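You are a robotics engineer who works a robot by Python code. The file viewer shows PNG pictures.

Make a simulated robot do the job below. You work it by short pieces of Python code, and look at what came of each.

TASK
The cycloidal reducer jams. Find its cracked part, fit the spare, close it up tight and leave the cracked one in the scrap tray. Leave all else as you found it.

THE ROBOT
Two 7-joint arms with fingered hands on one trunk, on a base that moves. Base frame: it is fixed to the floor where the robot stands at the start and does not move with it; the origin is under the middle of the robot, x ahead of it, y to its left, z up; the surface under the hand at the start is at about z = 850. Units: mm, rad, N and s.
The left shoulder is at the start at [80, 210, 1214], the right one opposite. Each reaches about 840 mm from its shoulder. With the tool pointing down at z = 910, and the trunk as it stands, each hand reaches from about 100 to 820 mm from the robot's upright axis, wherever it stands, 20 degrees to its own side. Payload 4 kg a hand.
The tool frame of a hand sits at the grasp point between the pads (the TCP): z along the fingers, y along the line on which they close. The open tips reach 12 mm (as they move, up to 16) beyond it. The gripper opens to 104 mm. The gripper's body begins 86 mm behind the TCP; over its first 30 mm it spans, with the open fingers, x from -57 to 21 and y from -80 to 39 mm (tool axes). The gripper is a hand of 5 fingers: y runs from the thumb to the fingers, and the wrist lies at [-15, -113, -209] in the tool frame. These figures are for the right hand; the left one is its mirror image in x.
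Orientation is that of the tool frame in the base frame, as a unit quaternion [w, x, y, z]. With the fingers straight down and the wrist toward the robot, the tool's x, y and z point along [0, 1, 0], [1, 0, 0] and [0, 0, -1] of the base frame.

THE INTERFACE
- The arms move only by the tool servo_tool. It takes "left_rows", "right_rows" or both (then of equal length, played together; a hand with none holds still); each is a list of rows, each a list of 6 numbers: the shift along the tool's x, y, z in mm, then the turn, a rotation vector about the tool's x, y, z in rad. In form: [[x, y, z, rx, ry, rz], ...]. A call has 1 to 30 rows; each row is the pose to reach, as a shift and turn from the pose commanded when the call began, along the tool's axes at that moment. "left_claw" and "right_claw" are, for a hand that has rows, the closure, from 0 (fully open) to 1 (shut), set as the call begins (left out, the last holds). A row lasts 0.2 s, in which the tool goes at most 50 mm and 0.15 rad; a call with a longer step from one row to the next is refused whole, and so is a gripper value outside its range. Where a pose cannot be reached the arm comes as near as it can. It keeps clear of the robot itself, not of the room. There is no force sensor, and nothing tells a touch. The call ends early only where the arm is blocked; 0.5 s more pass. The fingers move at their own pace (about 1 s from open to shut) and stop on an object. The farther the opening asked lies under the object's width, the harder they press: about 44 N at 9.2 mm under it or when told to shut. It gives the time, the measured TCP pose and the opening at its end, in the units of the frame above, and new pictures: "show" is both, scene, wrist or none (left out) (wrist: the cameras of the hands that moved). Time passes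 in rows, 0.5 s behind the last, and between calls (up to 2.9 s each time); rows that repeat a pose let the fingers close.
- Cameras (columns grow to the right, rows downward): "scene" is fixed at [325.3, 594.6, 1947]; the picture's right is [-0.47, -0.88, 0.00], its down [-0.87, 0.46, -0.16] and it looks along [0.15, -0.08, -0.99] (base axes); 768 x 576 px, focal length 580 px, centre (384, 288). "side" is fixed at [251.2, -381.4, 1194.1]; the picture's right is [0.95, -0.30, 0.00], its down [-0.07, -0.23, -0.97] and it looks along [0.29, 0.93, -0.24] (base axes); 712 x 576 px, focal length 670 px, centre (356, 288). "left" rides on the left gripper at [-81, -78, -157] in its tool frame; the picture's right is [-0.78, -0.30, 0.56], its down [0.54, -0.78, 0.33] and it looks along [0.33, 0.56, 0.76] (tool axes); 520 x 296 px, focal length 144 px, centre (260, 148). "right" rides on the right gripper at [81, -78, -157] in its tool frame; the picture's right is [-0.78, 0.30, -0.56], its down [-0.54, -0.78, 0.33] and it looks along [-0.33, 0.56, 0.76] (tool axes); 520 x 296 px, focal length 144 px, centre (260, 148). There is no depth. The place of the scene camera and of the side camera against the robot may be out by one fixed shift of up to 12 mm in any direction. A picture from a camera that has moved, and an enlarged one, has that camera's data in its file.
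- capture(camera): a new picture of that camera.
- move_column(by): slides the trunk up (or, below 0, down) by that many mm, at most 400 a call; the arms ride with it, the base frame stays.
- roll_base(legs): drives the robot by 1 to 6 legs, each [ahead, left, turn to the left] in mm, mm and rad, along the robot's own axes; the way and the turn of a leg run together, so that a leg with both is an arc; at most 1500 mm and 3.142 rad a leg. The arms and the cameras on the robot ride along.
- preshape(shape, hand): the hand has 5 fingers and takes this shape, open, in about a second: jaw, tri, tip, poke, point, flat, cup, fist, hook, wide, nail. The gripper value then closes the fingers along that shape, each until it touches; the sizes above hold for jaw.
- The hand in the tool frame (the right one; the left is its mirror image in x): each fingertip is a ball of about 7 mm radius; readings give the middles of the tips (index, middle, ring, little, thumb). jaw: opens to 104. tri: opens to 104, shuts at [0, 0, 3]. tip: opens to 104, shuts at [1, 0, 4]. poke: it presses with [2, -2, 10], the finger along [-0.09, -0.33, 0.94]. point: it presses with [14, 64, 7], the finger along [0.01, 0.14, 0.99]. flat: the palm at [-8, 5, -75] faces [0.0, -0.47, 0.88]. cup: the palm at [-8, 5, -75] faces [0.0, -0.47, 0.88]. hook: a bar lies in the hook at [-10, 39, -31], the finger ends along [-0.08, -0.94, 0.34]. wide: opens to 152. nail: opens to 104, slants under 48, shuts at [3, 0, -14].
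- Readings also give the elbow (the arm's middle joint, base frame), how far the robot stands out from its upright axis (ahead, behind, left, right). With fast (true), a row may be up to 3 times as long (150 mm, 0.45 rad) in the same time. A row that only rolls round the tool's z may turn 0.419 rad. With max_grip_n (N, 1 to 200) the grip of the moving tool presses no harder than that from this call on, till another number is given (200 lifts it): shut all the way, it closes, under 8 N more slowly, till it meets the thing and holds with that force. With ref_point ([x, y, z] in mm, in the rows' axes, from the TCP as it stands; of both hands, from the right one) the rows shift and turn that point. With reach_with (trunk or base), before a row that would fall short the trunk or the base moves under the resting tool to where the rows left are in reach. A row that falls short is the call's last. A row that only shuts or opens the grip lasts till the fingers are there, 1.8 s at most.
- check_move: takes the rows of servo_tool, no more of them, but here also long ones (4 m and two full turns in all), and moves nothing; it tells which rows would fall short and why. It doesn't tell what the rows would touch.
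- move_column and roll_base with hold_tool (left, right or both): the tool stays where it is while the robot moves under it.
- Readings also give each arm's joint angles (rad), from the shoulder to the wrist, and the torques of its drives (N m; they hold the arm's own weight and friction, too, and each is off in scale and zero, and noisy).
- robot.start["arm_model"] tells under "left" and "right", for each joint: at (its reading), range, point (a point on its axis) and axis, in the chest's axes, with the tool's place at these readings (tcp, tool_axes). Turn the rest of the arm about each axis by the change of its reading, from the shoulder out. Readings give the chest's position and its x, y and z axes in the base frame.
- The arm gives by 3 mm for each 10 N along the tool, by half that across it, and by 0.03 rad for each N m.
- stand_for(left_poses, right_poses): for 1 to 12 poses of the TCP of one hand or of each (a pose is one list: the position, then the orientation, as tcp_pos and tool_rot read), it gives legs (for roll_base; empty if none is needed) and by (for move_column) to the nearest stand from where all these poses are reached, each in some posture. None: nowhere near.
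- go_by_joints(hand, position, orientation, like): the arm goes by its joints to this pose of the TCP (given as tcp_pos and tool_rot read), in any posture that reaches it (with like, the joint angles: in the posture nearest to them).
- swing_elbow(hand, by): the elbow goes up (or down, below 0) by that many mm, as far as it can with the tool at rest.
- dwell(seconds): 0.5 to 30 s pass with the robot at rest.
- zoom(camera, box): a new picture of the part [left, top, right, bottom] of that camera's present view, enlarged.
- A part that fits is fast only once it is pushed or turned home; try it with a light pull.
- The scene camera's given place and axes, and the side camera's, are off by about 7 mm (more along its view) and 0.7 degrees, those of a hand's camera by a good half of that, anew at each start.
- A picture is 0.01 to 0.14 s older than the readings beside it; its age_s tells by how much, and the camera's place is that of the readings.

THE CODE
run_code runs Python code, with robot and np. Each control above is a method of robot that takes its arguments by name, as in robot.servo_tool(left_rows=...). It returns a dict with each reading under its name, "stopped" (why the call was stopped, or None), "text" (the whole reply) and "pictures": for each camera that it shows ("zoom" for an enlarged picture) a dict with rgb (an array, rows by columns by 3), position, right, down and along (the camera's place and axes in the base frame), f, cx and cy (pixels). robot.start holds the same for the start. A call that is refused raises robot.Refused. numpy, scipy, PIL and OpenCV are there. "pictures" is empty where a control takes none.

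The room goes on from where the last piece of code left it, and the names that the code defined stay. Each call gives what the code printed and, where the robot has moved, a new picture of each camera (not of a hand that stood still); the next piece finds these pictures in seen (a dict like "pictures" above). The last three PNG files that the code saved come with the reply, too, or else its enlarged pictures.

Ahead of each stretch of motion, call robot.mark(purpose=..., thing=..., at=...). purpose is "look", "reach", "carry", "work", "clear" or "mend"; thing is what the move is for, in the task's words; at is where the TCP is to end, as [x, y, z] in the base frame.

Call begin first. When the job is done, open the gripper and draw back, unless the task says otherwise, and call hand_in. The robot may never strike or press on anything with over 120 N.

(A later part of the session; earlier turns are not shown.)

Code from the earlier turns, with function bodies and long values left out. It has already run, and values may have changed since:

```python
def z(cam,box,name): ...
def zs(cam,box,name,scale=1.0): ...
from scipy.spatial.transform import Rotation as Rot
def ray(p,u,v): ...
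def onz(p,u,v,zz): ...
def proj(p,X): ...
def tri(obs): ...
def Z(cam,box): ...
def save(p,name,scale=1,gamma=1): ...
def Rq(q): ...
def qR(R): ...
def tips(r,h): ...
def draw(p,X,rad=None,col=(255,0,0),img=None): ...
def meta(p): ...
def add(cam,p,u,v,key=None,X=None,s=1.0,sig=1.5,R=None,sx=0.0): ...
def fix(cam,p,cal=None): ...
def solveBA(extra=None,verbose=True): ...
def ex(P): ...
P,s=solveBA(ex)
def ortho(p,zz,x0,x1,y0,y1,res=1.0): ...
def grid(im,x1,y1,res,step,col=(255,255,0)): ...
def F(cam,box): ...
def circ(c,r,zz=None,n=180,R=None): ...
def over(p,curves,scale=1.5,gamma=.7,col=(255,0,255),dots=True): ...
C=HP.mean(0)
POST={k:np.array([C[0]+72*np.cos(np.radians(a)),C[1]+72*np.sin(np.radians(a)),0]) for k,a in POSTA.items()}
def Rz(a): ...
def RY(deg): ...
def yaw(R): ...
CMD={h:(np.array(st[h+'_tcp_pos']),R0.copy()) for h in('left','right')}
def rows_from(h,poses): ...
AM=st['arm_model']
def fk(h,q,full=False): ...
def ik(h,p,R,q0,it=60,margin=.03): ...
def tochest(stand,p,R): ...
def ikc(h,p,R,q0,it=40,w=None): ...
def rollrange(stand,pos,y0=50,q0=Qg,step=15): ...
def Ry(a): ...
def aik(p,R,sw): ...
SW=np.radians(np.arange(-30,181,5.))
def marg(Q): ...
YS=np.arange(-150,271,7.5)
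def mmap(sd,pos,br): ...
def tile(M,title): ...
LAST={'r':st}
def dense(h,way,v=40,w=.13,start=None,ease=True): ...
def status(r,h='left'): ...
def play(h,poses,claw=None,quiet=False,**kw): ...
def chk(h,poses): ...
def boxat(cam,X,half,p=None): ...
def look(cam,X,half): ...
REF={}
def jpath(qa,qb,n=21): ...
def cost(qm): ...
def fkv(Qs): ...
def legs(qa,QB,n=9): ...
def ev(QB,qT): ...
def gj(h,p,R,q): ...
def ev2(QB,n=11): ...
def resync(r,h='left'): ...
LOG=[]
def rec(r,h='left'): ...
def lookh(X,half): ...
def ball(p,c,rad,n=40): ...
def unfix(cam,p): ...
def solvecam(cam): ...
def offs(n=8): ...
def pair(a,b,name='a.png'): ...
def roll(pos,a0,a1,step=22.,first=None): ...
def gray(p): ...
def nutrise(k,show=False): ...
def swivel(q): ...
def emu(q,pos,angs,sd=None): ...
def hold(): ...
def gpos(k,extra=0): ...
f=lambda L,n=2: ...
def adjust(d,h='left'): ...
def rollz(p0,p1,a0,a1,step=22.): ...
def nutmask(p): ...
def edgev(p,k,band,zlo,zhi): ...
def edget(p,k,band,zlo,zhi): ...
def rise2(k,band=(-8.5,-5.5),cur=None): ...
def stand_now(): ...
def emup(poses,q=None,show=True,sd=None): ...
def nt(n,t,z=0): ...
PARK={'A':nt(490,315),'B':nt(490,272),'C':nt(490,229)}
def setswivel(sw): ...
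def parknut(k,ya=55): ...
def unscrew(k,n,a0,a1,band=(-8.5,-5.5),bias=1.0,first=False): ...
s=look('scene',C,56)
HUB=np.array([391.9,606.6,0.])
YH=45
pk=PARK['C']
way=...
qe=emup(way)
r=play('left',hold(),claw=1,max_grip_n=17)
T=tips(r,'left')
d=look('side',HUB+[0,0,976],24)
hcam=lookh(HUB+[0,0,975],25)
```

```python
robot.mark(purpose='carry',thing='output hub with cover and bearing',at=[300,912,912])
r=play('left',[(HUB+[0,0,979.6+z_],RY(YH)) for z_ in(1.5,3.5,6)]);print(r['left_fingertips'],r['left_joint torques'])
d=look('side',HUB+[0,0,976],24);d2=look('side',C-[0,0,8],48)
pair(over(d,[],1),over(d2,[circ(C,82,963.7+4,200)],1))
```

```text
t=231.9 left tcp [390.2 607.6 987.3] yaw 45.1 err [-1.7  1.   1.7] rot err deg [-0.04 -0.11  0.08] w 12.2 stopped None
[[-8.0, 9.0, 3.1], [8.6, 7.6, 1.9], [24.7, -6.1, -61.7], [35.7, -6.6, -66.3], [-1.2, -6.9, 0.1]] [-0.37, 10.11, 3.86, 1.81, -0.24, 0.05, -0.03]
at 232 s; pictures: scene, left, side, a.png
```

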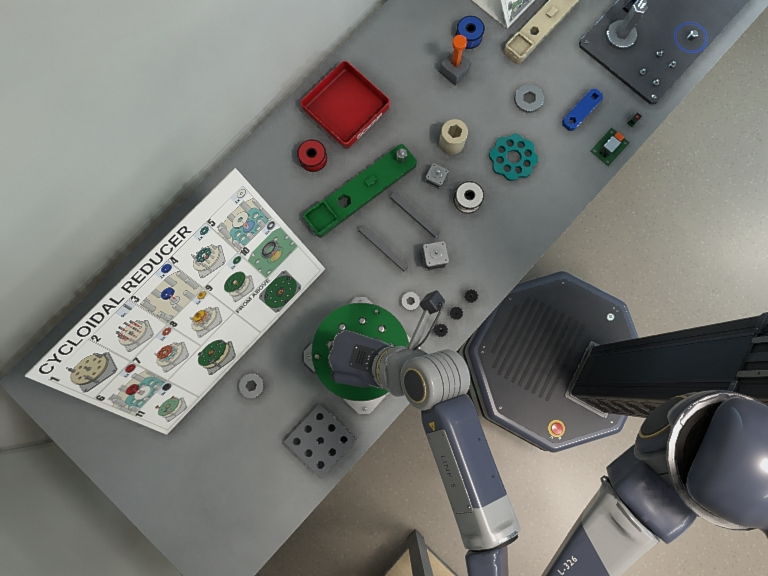

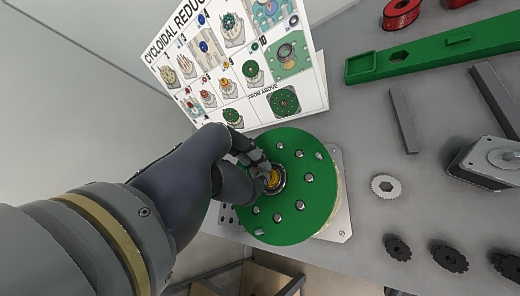

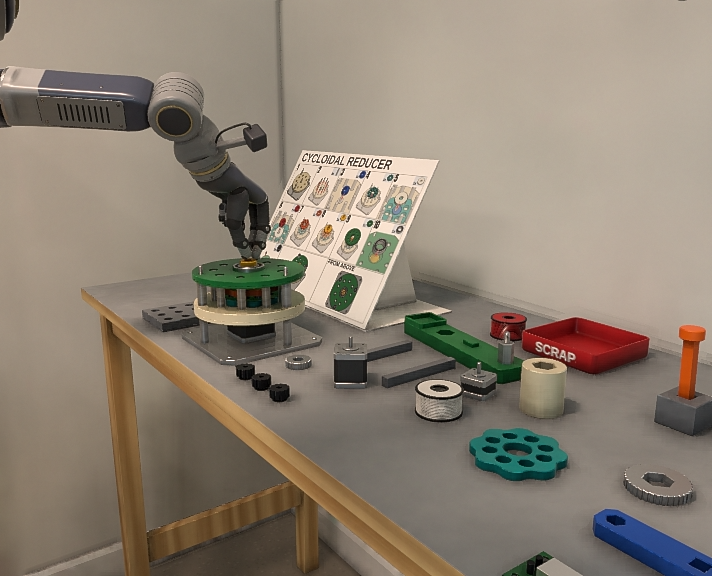

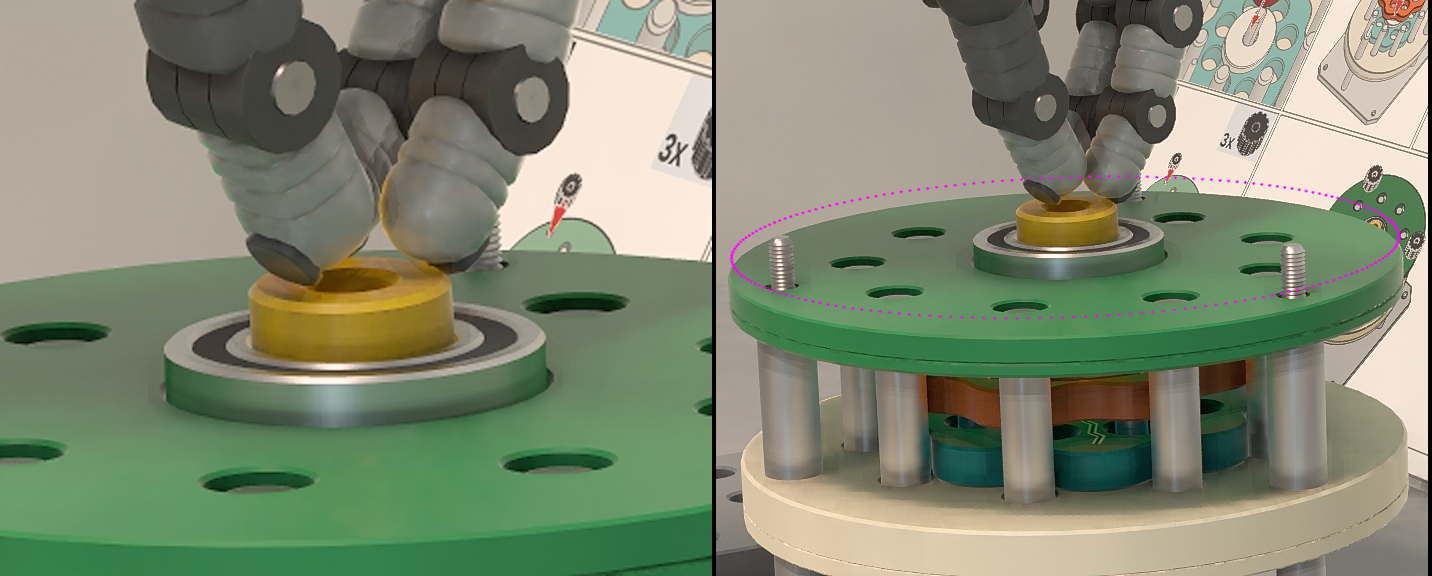

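```python
def emup(poses,q=None,show=True,sd=None,h='left'):
    rg=np.array(AM[h]['range']);q=np.array(LAST['r'][h+'_joint angles'] if q is None else q,float);sd=sd or stand_now();out=[]
    for p,R in poses:
        q,ok=ik(h,*tochest(sd,p,R),q,it=15,margin=0.0);m=np.minimum(q-rg[:,0],rg[:,1]-q)
        out.append((ok,float(m.min()),swivel(q) if h=='left' else 0,q.copy(),int(np.argmin(m))+1))
    if show:
        i=int(np.argmin([o[1] for o in out]));el=Rz(np.radians(sd[2]))@fk(h,q,True)[2][3]+[sd[0],sd[1],1214+sd[3]]
        print(h,'rows',len(out),'ok',all(o[0] for o in out),'min margin %.2f (j%d row %d)'%(out[i][1],out[i][4],i),'min|q6| %.2f'%min(abs(o[3][5]) for o in out),'end',q,'sw',int(out[-1][2]),'elbow',el.round())
    return q
TILT=np.radians(20)
def rimpose(h,c,psi,gap,dz=0.,rad=81.):
    """c: centre of the cover's underside; gap>0 stands off, <0 squeezes"""
    s=1 if h=='left' else -1;R=RY(psi)@Ry(-s*TILT)
    ballmid=np.array(c,float)+RY(psi)[:,0]*s*(rad+gap)+[0,0,7.0+dz]
    return ballmid-R@np.array([0,0,3.]),R
CC=np.array([C[0],C[1],953.7]);PSI=40;PARK['cover']=nt(503,78,850);PSI2=22
print(PARK['cover'])
for h in('left','right'):
    pre=rimpose(h,CC,PSI,14,50);at=rimpose(h,CC,PSI,8)
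    w1=dense(h,([(CMD[h][0]+[0,0,22],CMD[h][1])] if h=='left' else [])+[pre,at])
    q=emup(w1,h=h)
    w2=dense(h,[rimpose(h,CC+[0,0,45],PSI,-4),rimpose(h,PARK['cover']+[0,0,148],PSI2,-4),rimpose(h,PARK['cover'],PSI2,-4)],v=25,start=at)
    emup(w2,q,h=h)
```

```text
[451.38 234.83 850.  ]
left rows 6 ok True min margin 0.25 (j1 row 3) min|q6| 0.68 end [ 1.61  1.22 -1.8   1.64  1.4  -0.68  0.24] sw 83 elbow [ -81.  552. 1204.]
left rows 24 ok True min margin 0.23 (j3 row 23) min|q6| 0.70 end [ 1.15  0.7  -2.33  1.91 -0.03 -0.85  1.39] sw 52 elbow [  53.  533. 1084.]
right rows 17 ok True min margin 0.29 (j6 row 0) min|q6| 1.02 end [-0.09  1.17 -1.61  1.3   0.56 -1.02  1.64] sw 0 elbow [ 558.  135. 1188.]
right rows 25 ok False min margin 0.00 (j3 row 20) min|q6| 0.82 end [ 1.34  1.06 -2.57  2.09 -0.39 -0.9   2.07] sw 0 elbow [ 516. -214. 1170.]
at 232 s; pictures: none, as the robot has not moved
```

```python
MY=np.diag([1,-1,1.]);MX=np.diag([-1,1,1.])
def aikr(p,R,sw):
    Q,El=aik(MY@p+[0,-4,0],MY@R@MX,sw);Q=Q.copy();Q[...,4]*=-1;return Q,El@MY
def swivelr(q):
    q=np.array(q,float);q[4]*=-1;return swivel(q)
print(swivelr(LAST['r']['right_joint angles']))
at=rimpose('right',CC,PSI,8)
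qa=emup(dense('right',[rimpose('right',CC,PSI,14,50),at]),h='right');print(swivelr(qa))
for psi2 in(22,32,40):
  for sw in(swivelr(qa),50):
    q=aikr(*tochest(stand_now(),*at),np.radians([sw]))[0][0,1]
    w2=dense('right',[rimpose('right',CC+[0,0,45],PSI,-4),rimpose('right',PARK['cover']+[0,0,148],psi2,-4),rimpose('right',PARK['cover'],psi2,-4)],v=25,start=at)
    print(psi2,round(sw),q);emup(w2,q,h='right')
  atl=rimpose('left',CC,PSI,8);q=aik(*tochest(stand_now(),*atl),np.radians([83]))[0][0,1]
  emup(dense('left',[rimpose('left',CC+[0,0,45],PSI,-4),rimpose('left',PARK['cover']+[0,0,148],psi2,-4),rimpose('left',PARK['cover'],psi2,-4)],v=25,start=atl),q)
```

```text
67.61976654470371
right rows 17 ok True min margin 0.29 (j6 row 0) min|q6| 1.02 end [-0.09  1.17 -1.61  1.3   0.56 -1.02  1.64] sw 0 elbow [ 558.  135. 1188.]
77.39250862082561
22 77 [-0.09  1.18 -1.61  1.3  -0.56 -1.02  1.64]
right rows 25 ok False min margin 0.00 (j3 row 21) min|q6| 0.82 end [ 1.34  1.06 -2.57  2.09 -0.39 -0.9   2.07] sw 0 elbow [ 516. -214. 1170.]
22 50 [-0.15  0.89 -1.19  1.3  -0.32 -1.14  1.35]
right rows 25 ok True min margin 0.05 (j4 row 17) min|q6| 0.82 end [ 0.6  -0.72 -0.27  2.08  0.35 -0.82 -0.3 ] sw 0 elbow [ 115.  -20. 1090.]
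left rows 24 ok True min margin 0.23 (j3 row 23) min|q6| 0.70 end [ 1.15  0.7  -2.33  1.91 -0.03 -0.85  1.39] sw 52 elbow [  53.  532. 1084.]
32 77 [-0.09  1.18 -1.61  1.3  -0.56 -1.02  1.64]
right rows 25 ok False min margin 0.00 (j3 row 23) min|q6| 0.64 end [ 1.7   0.93 -2.57  2.03 -0.05 -0.64  1.37] sw 0 elbow [ 428. -251. 1137.]
32 50 [-0.15  0.89 -1.19  1.3  -0.32 -1.14  1.35]
right rows 25 ok True min margin 0.12 (j4 row 17) min|q6| 1.08 end [ 0.91 -0.64 -0.38  2.03  0.44 -1.08 -0.64] sw 0 elbow [ 142.   36. 1073.]
left rows 24 ok True min margin 0.14 (j3 row 23) min|q6| 0.70 end [ 1.14  0.67 -2.43  1.95 -0.22 -1.03  1.67] sw 46 elbow [  58.  527. 1078.]
40 77 [-0.09  1.18 -1.61  1.3  -0.56 -1.02  1.64]
right rows 24 ok True min margin 0.09 (j3 row 23) min|q6| 0.57 end [ 1.77  0.88 -2.48  1.99  0.29 -0.57  0.89] sw 0 elbow [ 406. -248. 1123.]
40 50 [-0.15  0.89 -1.19  1.3  -0.32 -1.14  1.35]
right rows 24 ok True min margin 0.19 (j4 row 16) min|q6| 1.21 end [ 1.08 -0.56 -0.5   1.99  0.44 -1.24 -0.78] sw 0 elbow [ 170.   57. 1058.]
left rows 24 ok True min margin 0.09 (j3 row 23) min|q6| 0.70 end [ 1.09  0.63 -2.47  1.96 -0.32 -1.19  1.86] sw 41 elbow [  69.  520. 1070.]
at 232 s; pictures: none, as the robot has not moved
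```

```python
def aikr(p,R,sw):
    Q,El=aik(MY@p+[0,-4,0],MY@R@MX,sw);return Q,El@MY
for psi2 in(22,30):
  for sw in(65,55,45):
    q=aikr(*tochest(stand_now(),*at),np.radians([sw]))[0][0,1]
    w2=dense('right',[rimpose('right',CC+[0,0,45],PSI,-4),rimpose('right',PARK['cover']+[0,0,148],psi2,-4),rimpose('right',PARK['cover'],psi2,-4)],v=25,start=at)
    print(psi2,round(sw),q);emup(w2,q,h='right')
  q=aik(*tochest(stand_now(),*atl),np.radians([70]))[0][0,1]
  emup(dense('left',[rimpose('left',CC+[0,0,45],PSI,-4),rimpose('left',PARK['cover']+[0,0,148],psi2,-4),rimpose('left',PARK['cover'],psi2,-4)],v=25,start=atl),q)
```

```text
22 65 [-0.1   1.05 -1.43  1.3   0.46 -1.08  1.51]
right rows 25 ok False min margin 0.00 (j3 row 21) min|q6| 0.82 end [ 1.34  1.06 -2.57  2.09 -0.39 -0.9   2.07] sw 0 elbow [ 516. -214. 1170.]
22 55 [-0.13  0.94 -1.28  1.3   0.37 -1.12  1.4 ]
right rows 25 ok False min margin 0.00 (j3 row 20) min|q6| 0.77 end [ 1.74  0.84 -2.57  2.08 -0.21 -0.77  1.52] sw 0 elbow [ 411. -240. 1115.]
22 45 [-0.18  0.84 -1.11  1.3   0.27 -1.16  1.29]
right rows 25 ok False min margin 0.00 (j3 row 20) min|q6| 0.77 end [ 1.74  0.84 -2.57  2.08 -0.21 -0.77  1.52] sw 0 elbow [ 411. -240. 1115.]
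left rows 24 ok True min margin 0.21 (j3 row 23) min|q6| 0.85 end [ 1.27  0.63 -2.35  1.91 -0.01 -0.85  1.25] sw 45 elbow [  35.  510. 1070.]
30 65 [-0.1   1.05 -1.43  1.3   0.46 -1.08  1.51]
right rows 25 ok False min margin 0.00 (j3 row 23) min|q6| 0.67 end [ 1.58  0.99 -2.57  2.04 -0.15 -0.67  1.59] sw 0 elbow [ 457. -245. 1151.]
30 55 [-0.13  0.94 -1.28  1.3   0.37 -1.12  1.4 ]
right rows 25 ok False min margin 0.00 (j3 row 23) min|q6| 0.67 end [ 1.58  0.99 -2.57  2.04 -0.15 -0.67  1.59] sw 0 elbow [ 457. -245. 1151.]
30 45 [-0.18  0.84 -1.11  1.3   0.27 -1.16  1.29]
right rows 25 ok False min margin 0.00 (j1 row 18) min|q6| 0.67 end [ 1.87  0.84 -2.57  2.04  0.07 -0.67  1.13] sw 0 elbow [ 382. -249. 1115.]
left rows 24 ok True min margin 0.12 (j3 row 23) min|q6| 0.87 end [ 1.27  0.61 -2.44  1.94 -0.19 -0.97  1.5 ] sw 41 elbow [  37.  507. 1067.]
at 232 s; pictures: none, as the robot has not moved
```

```python
for sd in[(90,80,33,90),(70,70,30,70),(75,55,30,60),(95,60,30,50)]:
    print('==',sd)
    for h,fn in(('left',aik),('right',aikr)):
        at=rimpose(h,CC,PSI,8);Qx=fn(*tochest(sd,*at),np.radians([72]))[0]
        if Qx is None: print(h,'no reach');continue
        q=Qx[0,1];print(q)
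        emup(dense(h,[rimpose(h,CC+[0,0,45],PSI,-4),rimpose(h,PARK['cover']+[0,0,148],25,-4),rimpose(h,PARK['cover'],25,-4)],v=25,start=at),q,sd=sd,h=h)
    for k in 'ABC':
        M=mmap(sd,POST[k]+[0,0,980],1)[(np.degrees(SW)>59)&(np.degrees(SW)<86)].min(0);i=j=int(np.argmin(abs(YS-30)))
        while i>0 and M[i-1]>.08:i-=1
        while M[j+1]>.08:j+=1
        print(k,YS[i],YS[j],end='; ')
    print([ (p_,np.round(float(mmap(sd,p_+[868],1)[:,(YS>40)&(YS<80)].max()),2)) for p_ in([250,850],[290,750],[560,548],[389,786])])
```

```text
== (90, 80, 33, 90)
[ 1.38  1.1  -1.58  1.42  1.33 -0.8   0.2 ]
left rows 24 ok True min margin 0.46 (j4 row 15) min|q6| 0.82 end [ 0.99  0.68 -2.07  1.77  0.13 -0.83  1.28] sw 53 elbow [  25.  493. 1078.]
[-0.14  1.15 -1.45  1.04  0.64 -0.9   1.38]
right rows 25 ok True min margin 0.18 (j3 row 24) min|q6| 0.75 end [ 1.47  0.89 -2.39  1.94 -0.03 -0.75  1.55] sw 0 elbow [ 412. -253. 1126.]
A -105.0 97.5; B -90.0 97.5; C -52.5 157.5; [([250, 850], np.float64(0.82)), ([290, 750], np.float64(1.04)), ([560, 548], np.float64(0.9)), ([389, 786], np.float64(0.77))]
== (70, 70, 30, 70)
[ 1.39  1.14 -1.54  1.41  1.35 -0.84  0.22]
left rows 24 ok True min margin 0.47 (j4 row 16) min|q6| 0.86 end [ 0.97  0.76 -2.02  1.8   0.2  -0.86  1.32] sw 58 elbow [  31.  504. 1074.]
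[-0.23  1.21 -1.4   0.9   0.74 -0.88  1.25]
right rows 25 ok True min margin 0.34 (j4 row 17) min|q6| 0.80 end [ 1.34  0.87 -2.21  1.92  0.14 -0.8   1.4 ] sw 0 elbow [ 394. -257. 1099.]
A -97.5 97.5; B -82.5 97.5; C -52.5 157.5; [([250, 850], np.float64(0.82)), ([290, 750], np.float64(0.99)), ([560, 548], np.float64(0.89)), ([389, 786], np.float64(0.75))]
== (75, 55, 30, 60)
[ 1.39  1.16 -1.51  1.37  1.4  -0.86  0.17]
left rows 24 ok True min margin 0.45 (j4 row 16) min|q6| 0.85 end [ 1.02  0.81 -2.02  1.83  0.25 -0.85  1.28] sw 61 elbow [  27.  498. 1074.]
[-0.29  1.24 -1.38  0.84  0.76 -0.88  1.23]
right rows 25 ok True min margin 0.34 (j4 row 17) min|q6| 0.86 end [ 1.25  0.87 -2.18  1.93  0.14 -0.86  1.44] sw 0 elbow [ 413. -260. 1089.]
A -97.5 97.5; B -82.5 97.5; C -45.0 157.5; [([250, 850], np.float64(0.76)), ([290, 750], np.float64(0.97)), ([560, 548], np.float64(0.9)), ([389, 786], np.float64(0.71))]
== (95, 60, 30, 50)
[ 1.46  1.17 -1.51  1.43  1.42 -0.89  0.16]
left rows 24 ok True min margin 0.37 (j4 row 16) min|q6| 0.88 end [ 1.08  0.83 -2.08  1.92  0.22 -0.88  1.31] sw 61 elbow [  32.  506. 1069.]
[-0.28  1.24 -1.38  0.93  0.73 -0.94  1.3 ]
right rows 25 ok True min margin 0.27 (j4 row 17) min|q6| 0.91 end [ 1.26  0.9  -2.23  2.01  0.09 -0.91  1.52] sw 0 elbow [ 436. -260. 1086.]
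A -90.0 90.0; B -75.0 97.5; C -52.5 127.5; [([250, 850], np.float64(0.86)), ([290, 750], np.float64(0.93)), ([560, 548], np.float64(1.01)), ([389, 786], np.float64(0.84))]
at 232 s; pictures: none, as the robot has not moved
```

```python
def ride(leg):
    """drive one leg and carry the commanded poses along"""
    r0=LAST['r'];x0,y0,h0=STAND_EST
    r=robot.roll_base(legs=[[float(v) for v in leg]]);LAST['r']=r
    th=leg[2];M=np.eye(2) if abs(th)<1e-6 else np.array([[np.sin(th),-(1-np.cos(th))],[1-np.cos(th),np.sin(th)]])/th
    d=Rz(h0)[:2,:2]@M@np.array(leg[:2],float);STAND_EST[:]=[x0+d[0],y0+d[1],h0+th]
    for h in CMD:
        p,R=CMD[h];CMD[h]=(Rz(th)@(p-[x0,y0,0])+[*STAND_EST[:2],0],Rz(th)@R);status(r,h)
    print(r['robot x, y, heading'],STAND_EST,r['chest position']);LOG.clear();return r
STAND_EST=[146.5,114.,np.radians(33.05)]
def play2(PL,PR,lc=None,rc=None,quiet=False,**kw):
    assert len(PL)==len(PR)
    for i in range(0,len(PL),30):
        a=dict(left_rows=rows_from('left',PL[i:i+30]),right_rows=rows_from('right',PR[i:i+30]))
        if lc is not None:a['left_claw']=float(lc)
        if rc is not None:a['right_claw']=float(rc)
        r=robot.servo_tool(**a,**kw);LAST['r']=r
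        for h,L in(('left',PL),('right',PR)): e=L[min(i+29,len(L)-1)];CMD[h]=(np.array(e[0],float),e[1])
        if r['stopped'] or 'short' in r['text']: print(r['text']);raise RuntimeError('stopped')
    if not quiet: status(r,'left');status(r,'right')
    return r
def resample(h,way,n):
    L=dense(h,way,v=2,w=.0065,ease=False);L=[CMD[h]]+L
    k=np.r_[.6,np.ones(n-2),.45];idx=np.round(np.cumsum(k)/k.sum()*(len(L)-1)).astype(int);return [L[i] for i in idx]
robot.mark(purpose='mend',thing='cover, after the hub slipped',at=[392,607,1012])
r=play('left',dense('left',[(HUB+[0,0,1012],RY(YH))],v=15),claw=.5,max_grip_n=200,quiet=True)
robot.mark(purpose='reach',thing='cover of the reducer',at=list(map(float,rimpose('left',CC,PSI,8)[0])))
r=ride([-78,0,0])
for h in('left','right'):
    r=robot.preshape(shape='tip',hand=h);LAST['r']=r;print(r[h+'_fingertips'],r[h+'_width'])
status(r);status(r,'right')
wl=[rimpose('left',CC,PSI,14,50),rimpose('left',CC,PSI,10,22)];wr=[rimpose('right',CC,PSI,30,70),rimpose('right',CC,PSI,10,22)]
n=len(dense('right',wr));PL=resample('left',wl,n);PR=resample('right',wr,n)
emup(PL);emup(PR,h='right')
rr=robot.check_move(left_rows=rows_from('left',PL),right_rows=rows_from('right',PR));print(rr['text'][:900])
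```

```text
t=234.8 left tcp [ 325.   564.3 1013.7] yaw 45.1 err [-1.52  0.24  1.7 ] rot err deg [ 0.06 -0.15  0.08] w 50.4 stopped None
t=234.8 right tcp [ 618.5   24.  1272.8] yaw 23.0 err [-1.62 -1.16 -0.4 ] rot err deg [-0.06 -0.1  -0.16] w 103.7 stopped None
[81.0, 74.6, 0.576] [np.float64(81.12079300737625), np.float64(71.46108495723406), np.float64(0.5768313177841259)] [80.7, 71.4, 1303.7]
[[-0.1, 57.3, 1.6], [8.7, -2.6, -44.8], [25.1, -6.8, -54.6], [36.2, -8.4, -62.4], [0.3, -60.9, 1.0]] 99.6
[[0.9, 58.1, 3.6], [-9.2, -3.1, -46.3], [-25.6, -7.2, -51.3], [-37.7, -9.7, -56.3], [0.4, -59.5, 1.8]] 102.8
t=236.6 left tcp [ 325.4  564.8 1012. ] yaw 45.1 err [-1.12  0.74  0.  ] rot err deg [0.   0.   0.08] w 99.8 stopped None
t=236.6 right tcp [ 620.7   27.  1273.7] yaw 23.1 err [0.58 1.84 0.5 ] rot err deg [ 0.1  -0.06 -0.06] w 102.8 stopped None
left rows 17 ok True min margin 0.49 (j1 row 9) min|q6| 0.78 end [ 1.35  1.2  -1.61  1.42  1.42 -0.78  0.23] sw 77 elbow [ -82.  546. 1198.]
right rows 17 ok True min margin 0.29 (j6 row 0) min|q6| 0.91 end [-0.13  1.23 -1.5   1.04  0.73 -0.91  1.37] sw 0 elbow [ 491.  107. 1203.]
every row is in reach
left fingertips at the last pose, as now bent (base frame): [[377.0, 715.0, 984.0], [313.0, 694.0, 1027.0], [299.0, 706.0, 1029.0], [290.0, 715.0, 1032.0], [286.0, 639.0, 985.0]]
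right fingertips at the last pose, as now bent (base frame): [[496.0, 576.0, 982.0], [465.0, 517.0, 1025.0], [473.0, 501.0, 1025.0], [479.0, 490.0, 1025.0], [407.0, 500.0, 983.0]]
at 237 s; pictures: scene, right, left, side
```

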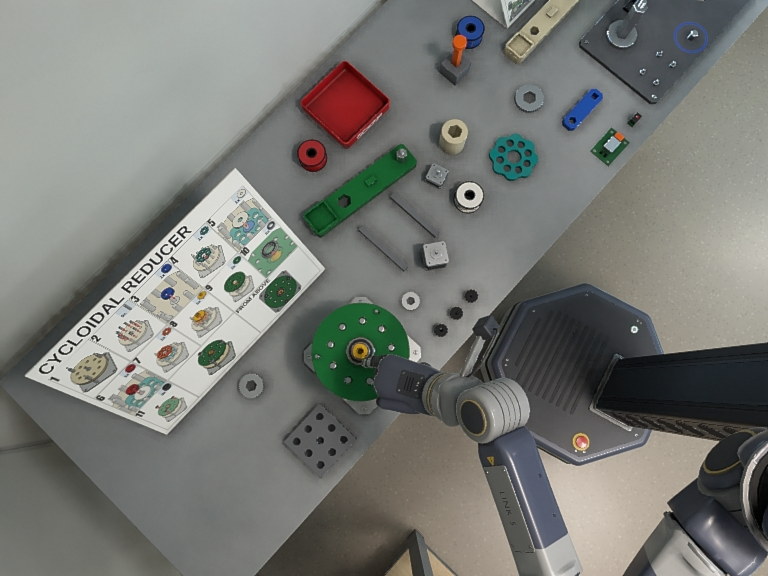

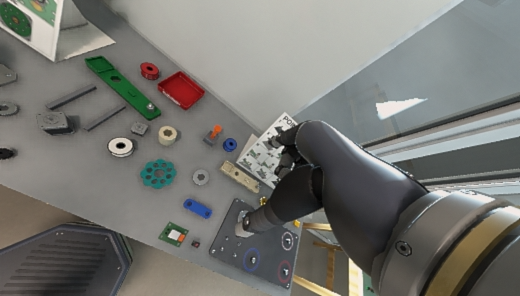

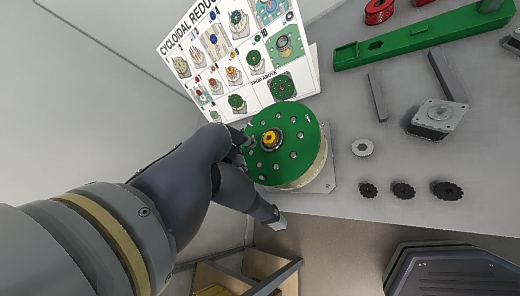

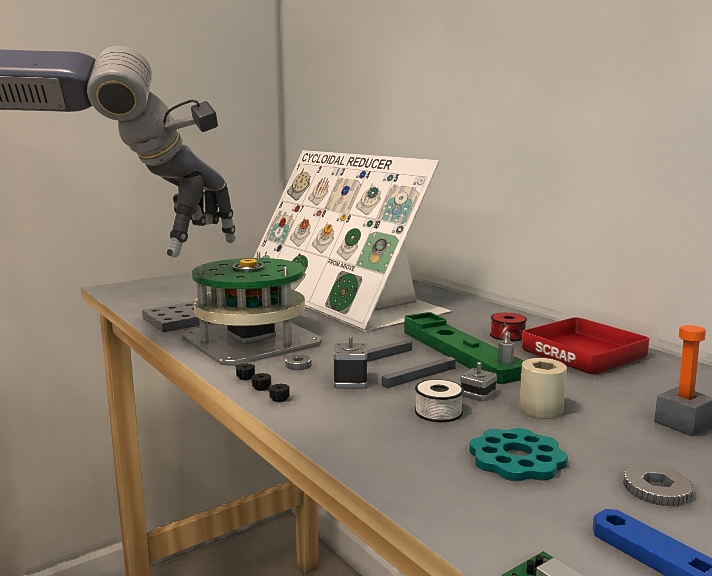

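```python
r=play2(PL,PR,lc=.35,rc=.35);print(r['left_fingertips'],r['right_fingertips'])
def ctips(r,h,idx=(0,4)):
    p,R=CMD[h];return p+np.array(r[h+'_fingertips'])[list(idx)]@R.T
TT=np.vstack([ctips(r,'left'),ctips(r,'right')]);print(TT,np.linalg.norm((TT-CC)[:,:2],axis=1))
d=look('side',CC+[0,0,25],62);s=look('scene',CC,75)
save(over(d,[ball(d,t,7.2) for t in TT],1.6),'a.png');save(over(s,[ball(s,t,7.2) for t in TT],1.2),'b.png')
```

```text
t=241.2 left tcp [331.5 677.4 986.3] yaw 40.1 err [-1.14  0.1   0.78] rot err deg [ 0.06 -0.22  0.08] w 67.0 stopped None
t=241.2 right tcp [452.  538.8 986.5] yaw 39.9 err [1.05 2.49 0.98] rot err deg [-0.01 -0.15 -0.13] w 69.8 stopped None
[[0.5, 40.7, 4.0], [9.0, -4.2, -47.1], [25.1, -6.8, -54.6], [36.0, -7.8, -60.7], [0.5, -42.7, 2.8]] [[-0.2, 40.9, 4.0], [-9.0, -2.7, -47.0], [-24.5, -7.0, -55.1], [-37.7, -8.2, -62.4], [0.4, -42.1, 2.4]]
[[364.4  702.77 981.59]
 [300.24 649.48 982.72]
 [481.52 563.5  981.69]
 [417.93 510.16 983.4 ]] [ 99.8  101.01  99.63 100.11]
at 241 s; pictures: scene, right, left, side, a.png, b.png
```

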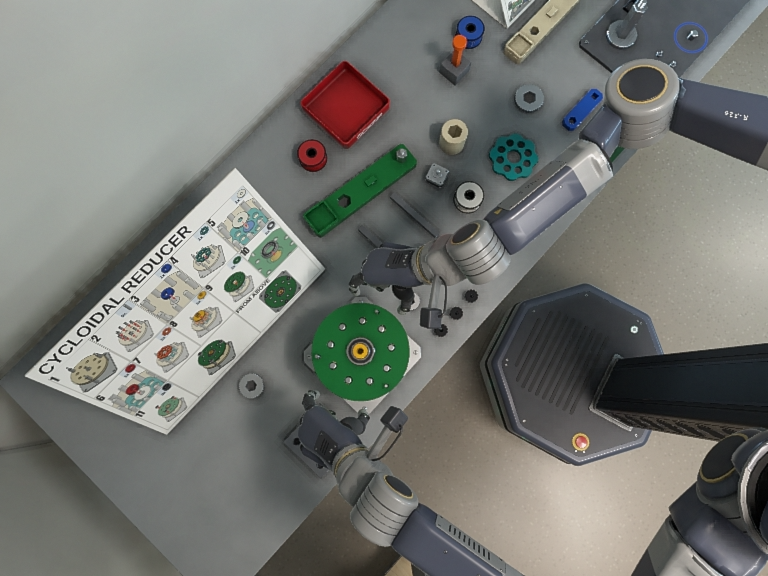

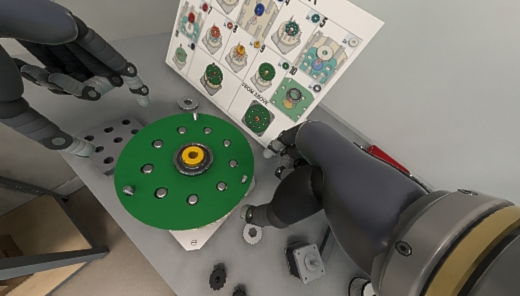

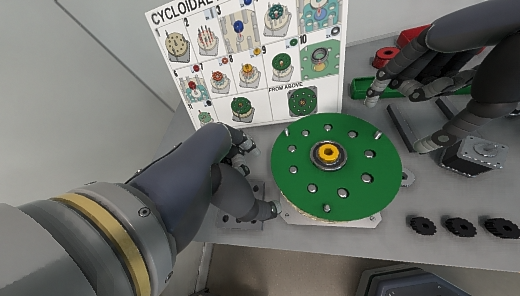

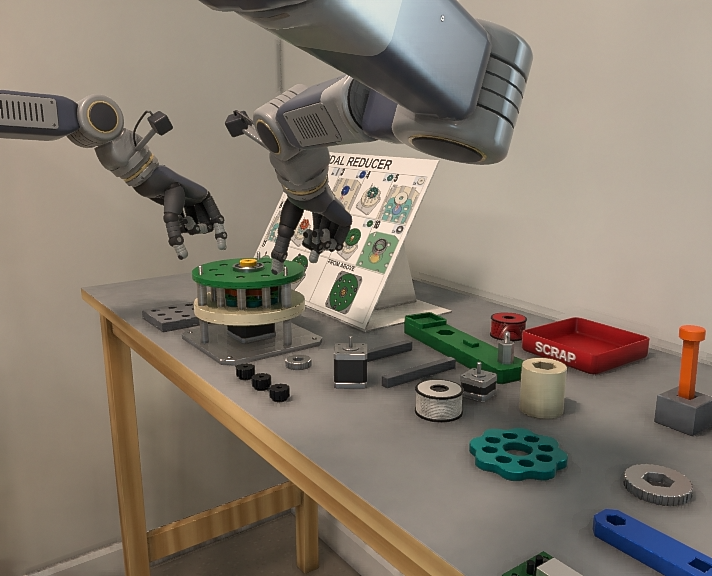

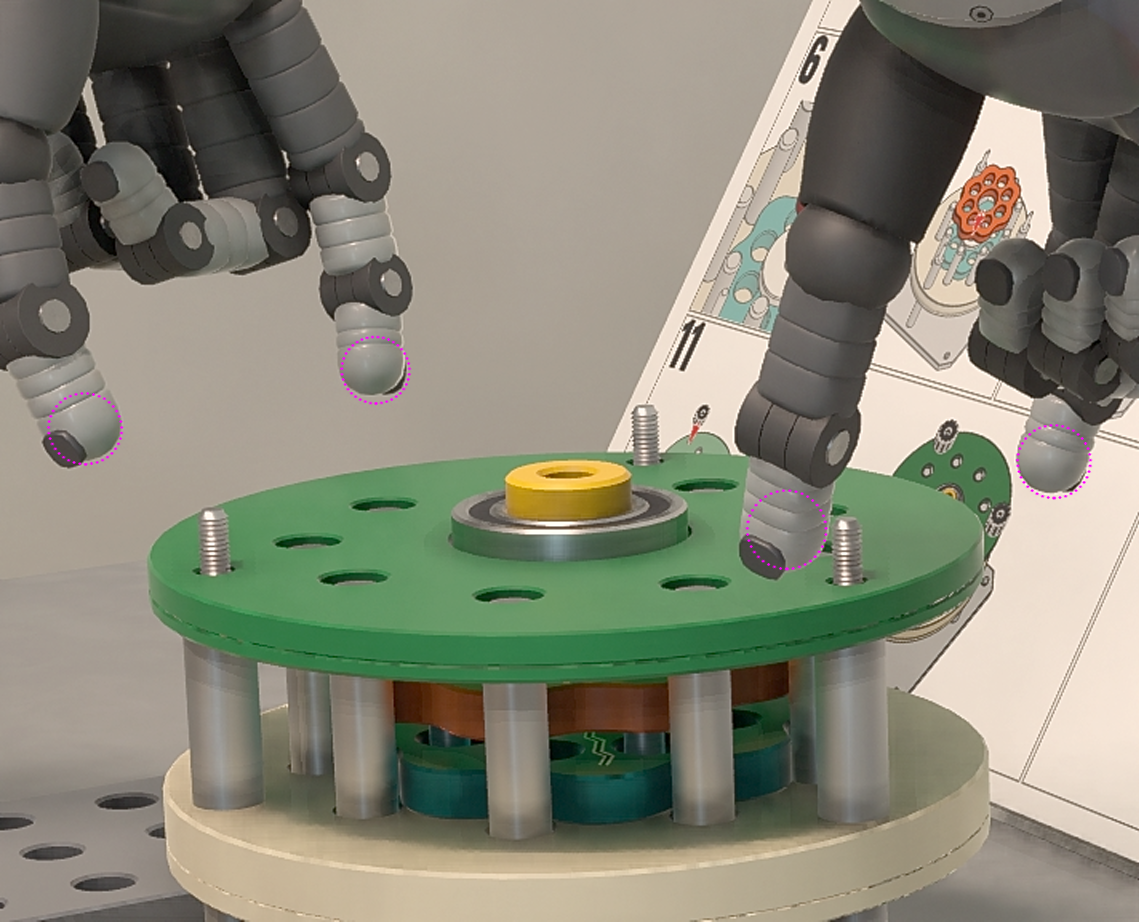

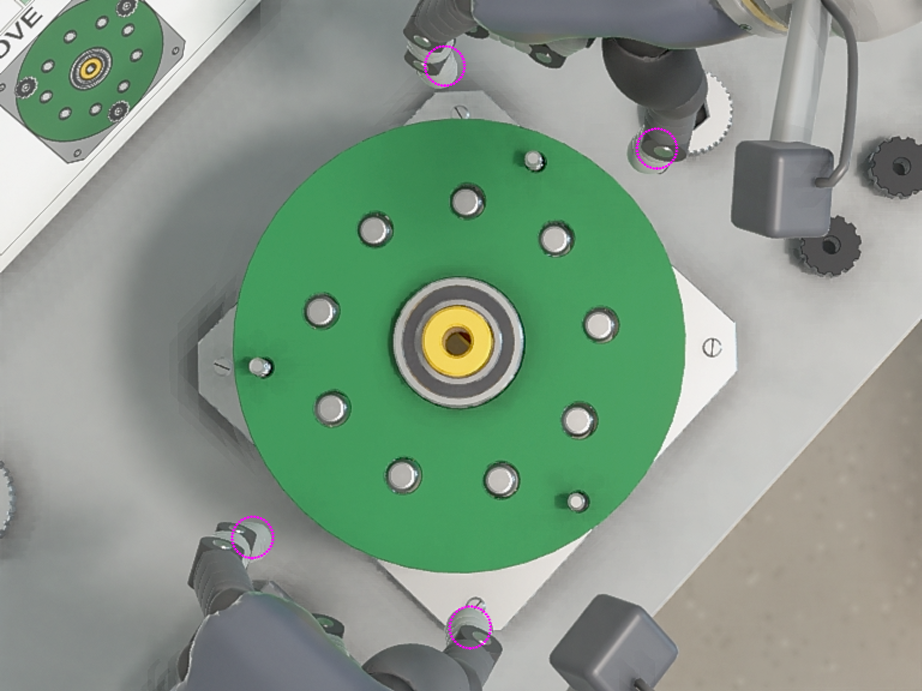

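```python
adjust([-.2,2.4,.7],'right');adjust([-.5,.2,.6],'left')
def Rx(a): return Rot.from_rotvec([a,0,0]).as_matrix()
def rimpose(h,c,psi,gap,dz=0.,rad=80.):
    s=1 if h=='left' else -1;R=RY(psi)@Ry(-s*TILT)@Rx(np.radians(-1.))
    ballmid=np.array(c,float)+RY(psi)[:,0]*s*(rad+gap)+[0,0,6.8+dz]
    return ballmid-R@np.array([0,-.8,3.3]),R
def both(seq,**kw):
    return play2([rimpose('left',*a) for a in seq],[rimpose('right',*a) for a in seq],**kw)
CC=np.array([391.6,606.8,953.7])
r=both([(CC,PSI,8,14),(CC,PSI,6,4),(CC,PSI,4,0),(CC,PSI,1,0),(CC,PSI,-2,0),(CC,PSI,-4,0)])
print(r['left_fingertips'],r['right_fingertips'],r['left_joint torques'],r['right_joint torques'])
TT=np.vstack([ctips(r,'left'),ctips(r,'right')]);print(TT,np.linalg.norm((TT-CC)[:,:2],axis=1))
d=look('side',CC+[0,0,10],62);s=look('scene',CC,66)
save(over(d,[ball(d,t,7.2) for t in TT],1.5)[150:700],'a.png');save(over(s,[ball(s,t,7.2) for t in TT],1.2),'b.png')
```

```text
t=242.9 left tcp [343.2 668.4 963.6] yaw 40.4 err [ 0.61  2.04 -0.01] rot err deg [-0.15 -0.18  0.08] w 67.9 stopped None
t=242.9 right tcp [444.4 548.  962. ] yaw 39.6 err [ 2.65 -0.19 -1.61] rot err deg [-0.01  0.04 -0.03] w 66.4 stopped None
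[[0.5, 40.7, 4.0], [9.0, -4.2, -47.1], [25.1, -6.8, -54.6], [36.0, -7.8, -60.7], [1.3, -41.8, 3.3]] [[0.9, 38.4, 4.5], [-9.0, -3.2, -47.2], [-24.6, -7.9, -56.2], [-37.7, -8.2, -62.4], [-1.5, -40.8, 3.5]] [-0.64, 13.23, 5.79, 3.02, 0.4, 0.67, 0.08] [-2.14, 16.24, 5.77, 3.68, -0.29, 1.17, 0.61]
[[374.24 692.07 960.35]
 [310.72 639.42 959.38]
 [469.84 574.57 960.32]
 [410.53 522.03 959.14]] [87.02 87.21 84.61 86.86]
at 243 s; pictures: scene, right, left, side, a.png, b.png
```

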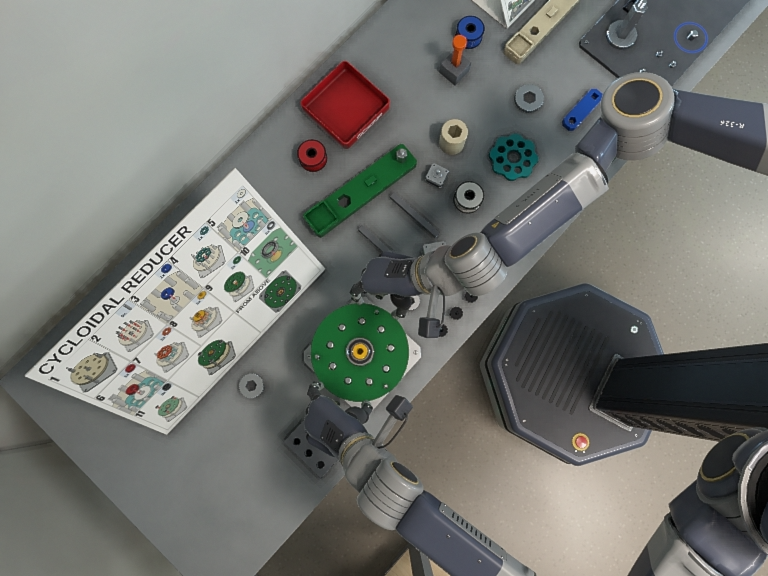

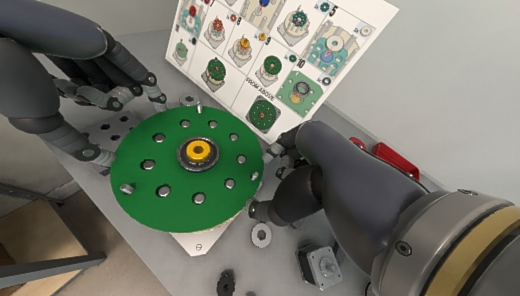

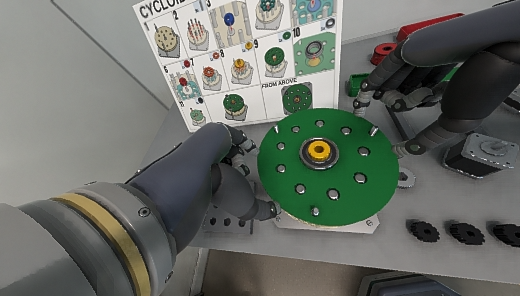

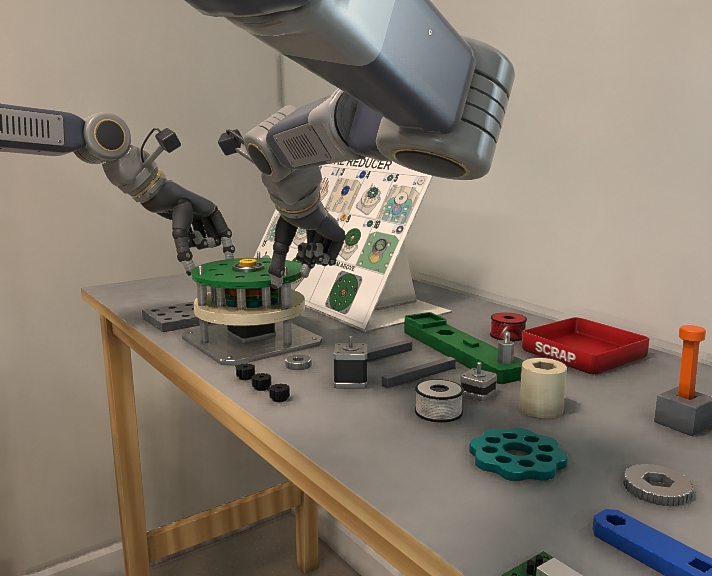

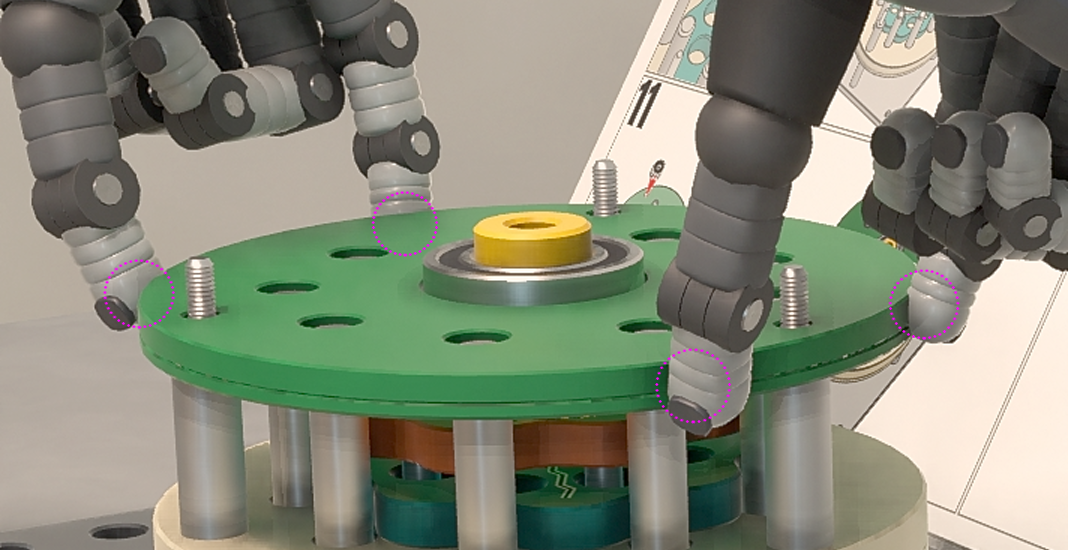

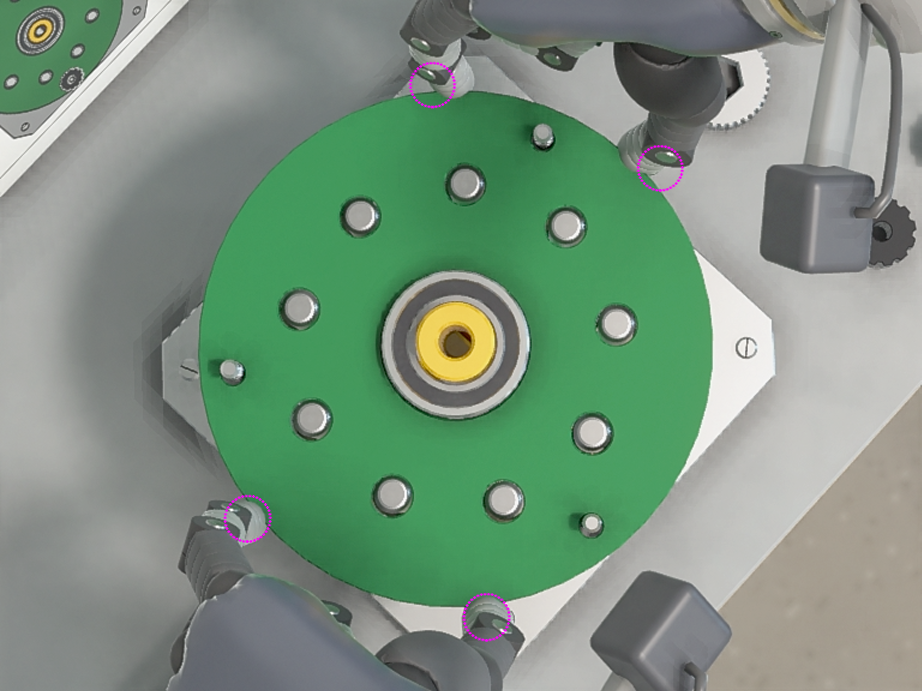

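```python
rr=robot.capture(camera='scene');print(rr['text'][:300])
r=robot.dwell(seconds=.5);LAST['r']=r;status(r);status(r,'right');print(r['left_fingertips'],r['right_fingertips'],r['left_joint torques'],r['right_joint torques'])
TT=np.vstack([tips(r,'left')[[0,4]],tips(r,'right')[[0,4]]]);print(TT,np.linalg.norm((TT-CC)[:,:2],axis=1))
d=look('side',TT[2:].mean(0),30);s=look('scene',TT[2:].mean(0),30)
pair(over(d,[ball(d,t,7.2) for t in TT],1),over(s,[ball(s,t,7.2) for t in TT],1))
```

```text
taken
t=243.6 left tcp [340.9 670.2 963.4] yaw 40.6 err [-1.69  3.84 -0.21] rot err deg [-0.01 -0.1   0.24] w 42.9 stopped None
t=243.6 right tcp [444.5 547.2 962.6] yaw 39.4 err [ 2.75 -0.99 -1.01] rot err deg [ 0.03 -0.09 -0.21] w 56.9 stopped None
[[-0.1, 26.1, 3.7], [8.6, -3.8, -50.3], [25.5, -7.0, -57.7], [36.3, -8.5, -63.7], [2.3, -25.8, 2.3]] [[0.5, 36.5, 3.6], [-9.6, -3.1, -53.2], [-25.4, -6.1, -62.0], [-36.0, -6.9, -66.8], [-1.8, -36.6, 2.9]] [-2.83, 11.74, 5.3, 3.84, 0.9, 0.71, 0.27] [-3.19, 14.47, 5.19, 3.47, -0.09, 1.13, 0.46]
[[361.65 686.18 960.42]
 [320.46 654.49 960.  ]
 [471.65 571.74 960.04]
 [416.73 523.45 958.6 ]] [84.84 85.65 87.39 87.06]
at 244 s; pictures: scene, right, left, side, a.png
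```

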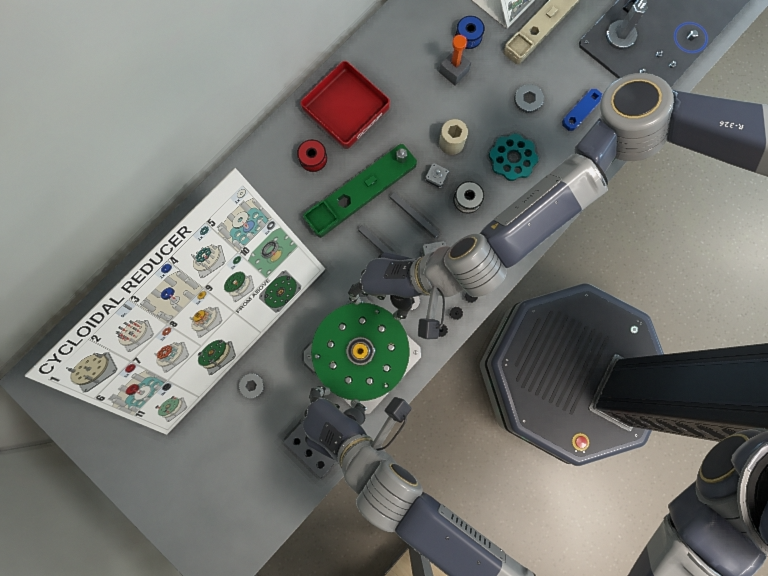

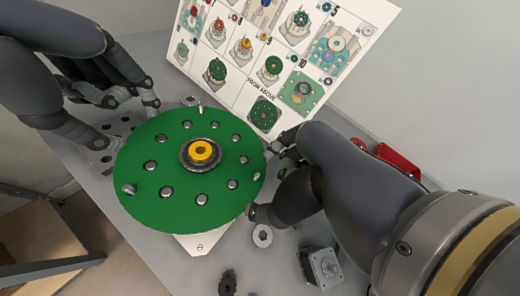

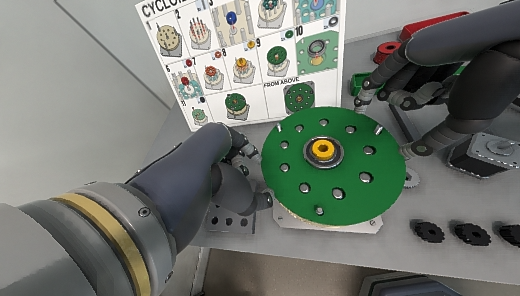

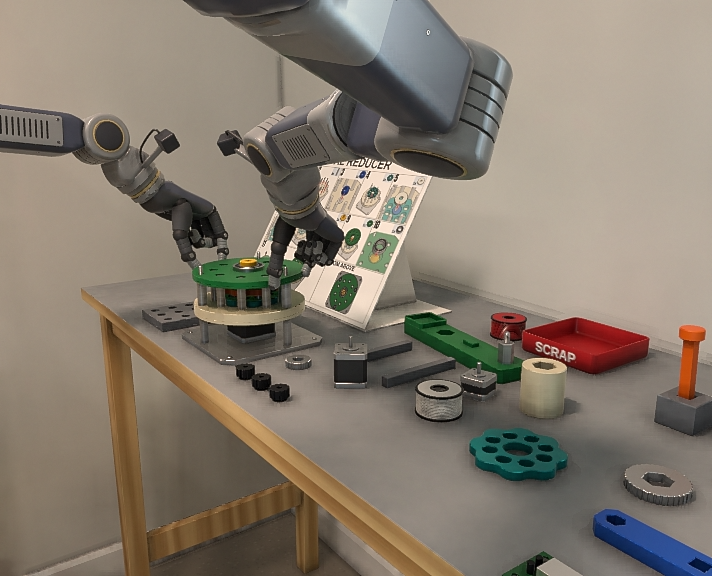

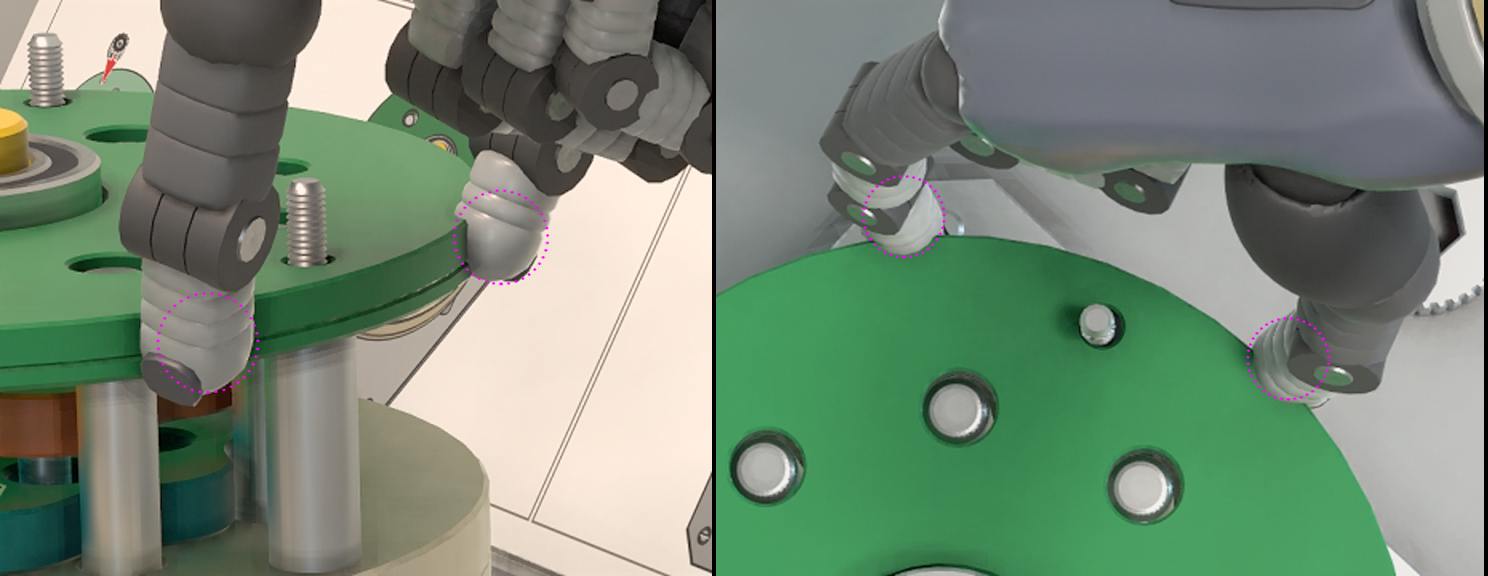

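```python
def rimpose(h,c,psi,gap,dz=0.,rad=68.1):
    s=1 if h=='left' else -1;R=RY(psi)@Ry(-s*TILT)@Rx(np.radians(-.6))
    ballmid=np.array(c,float)+RY(psi)[:,0]*s*(rad+gap)+[0,0,6.8+dz]
    return ballmid-R@np.array([0,-.9,2.3]),R
robot.mark(purpose='mend',thing='grip on the cover',at=list(map(float,rimpose('left',CC,PSI,-4.5)[0])))
r=both([(CC,PSI,15),(CC,PSI,15),(CC,PSI,12),(CC,PSI,6),(CC,PSI,2),(CC,PSI,-1.5),(CC,PSI,-4.5),(CC,PSI,-4.5),(CC,PSI,-4.5),(CC,PSI,-4.5)],lc=0,rc=0)
print(r['left_fingertips'],r['right_fingertips'],r['left_joint torques'],r['right_joint torques'])
TT=np.vstack([ctips(r,'left'),ctips(r,'right')]);print(TT,np.linalg.norm((TT-CC)[:,:2],axis=1))
d=look('side',CC+[0,0,10],62);s=look('scene',CC,66)
save(over(d,[ball(d,t,7.2) for t in TT],1.5)[150:700],'a.png');save(over(s,[ball(s,t,7.2) for t in TT],1.),'b.png')
```

```text
t=246.4 left tcp [350.2 655.7 963.4] yaw 40.3 err [-0.68 -0.99  0.73] rot err deg [ 0.11 -0.48  0.12] w 90.8 stopped None
t=246.4 right tcp [435.6 557.3 959.8] yaw 39.8 err [ 1.94 -0.74 -2.87] rot err deg [ 0.04 -0.17 -0.03] w 103.5 stopped None
[[0.0, 58.6, 2.4], [9.0, -3.9, -46.5], [24.5, -6.9, -54.9], [36.6, -7.5, -61.5], [-0.4, -58.7, 1.2]] [[-0.6, 59.4, 2.0], [-9.4, -3.5, -46.8], [-25.5, -6.7, -54.8], [-36.2, -8.4, -61.2], [0.6, -59.6, 2.3]] [-0.98, 13.69, 6.65, 2.27, 0.14, 0.74, 0.12] [-2.0, 15.55, 5.32, 3.18, -0.48, 0.82, 0.51]
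[[396.18 693.9  960.99]
 [306.57 618.2  961.1 ]
 [479.24 596.16 961.17]
 [387.02 520.94 960.13]] [87.22 85.79 88.28 85.98]
at 247 s; pictures: scene, right, left, side, a.png, b.png
```

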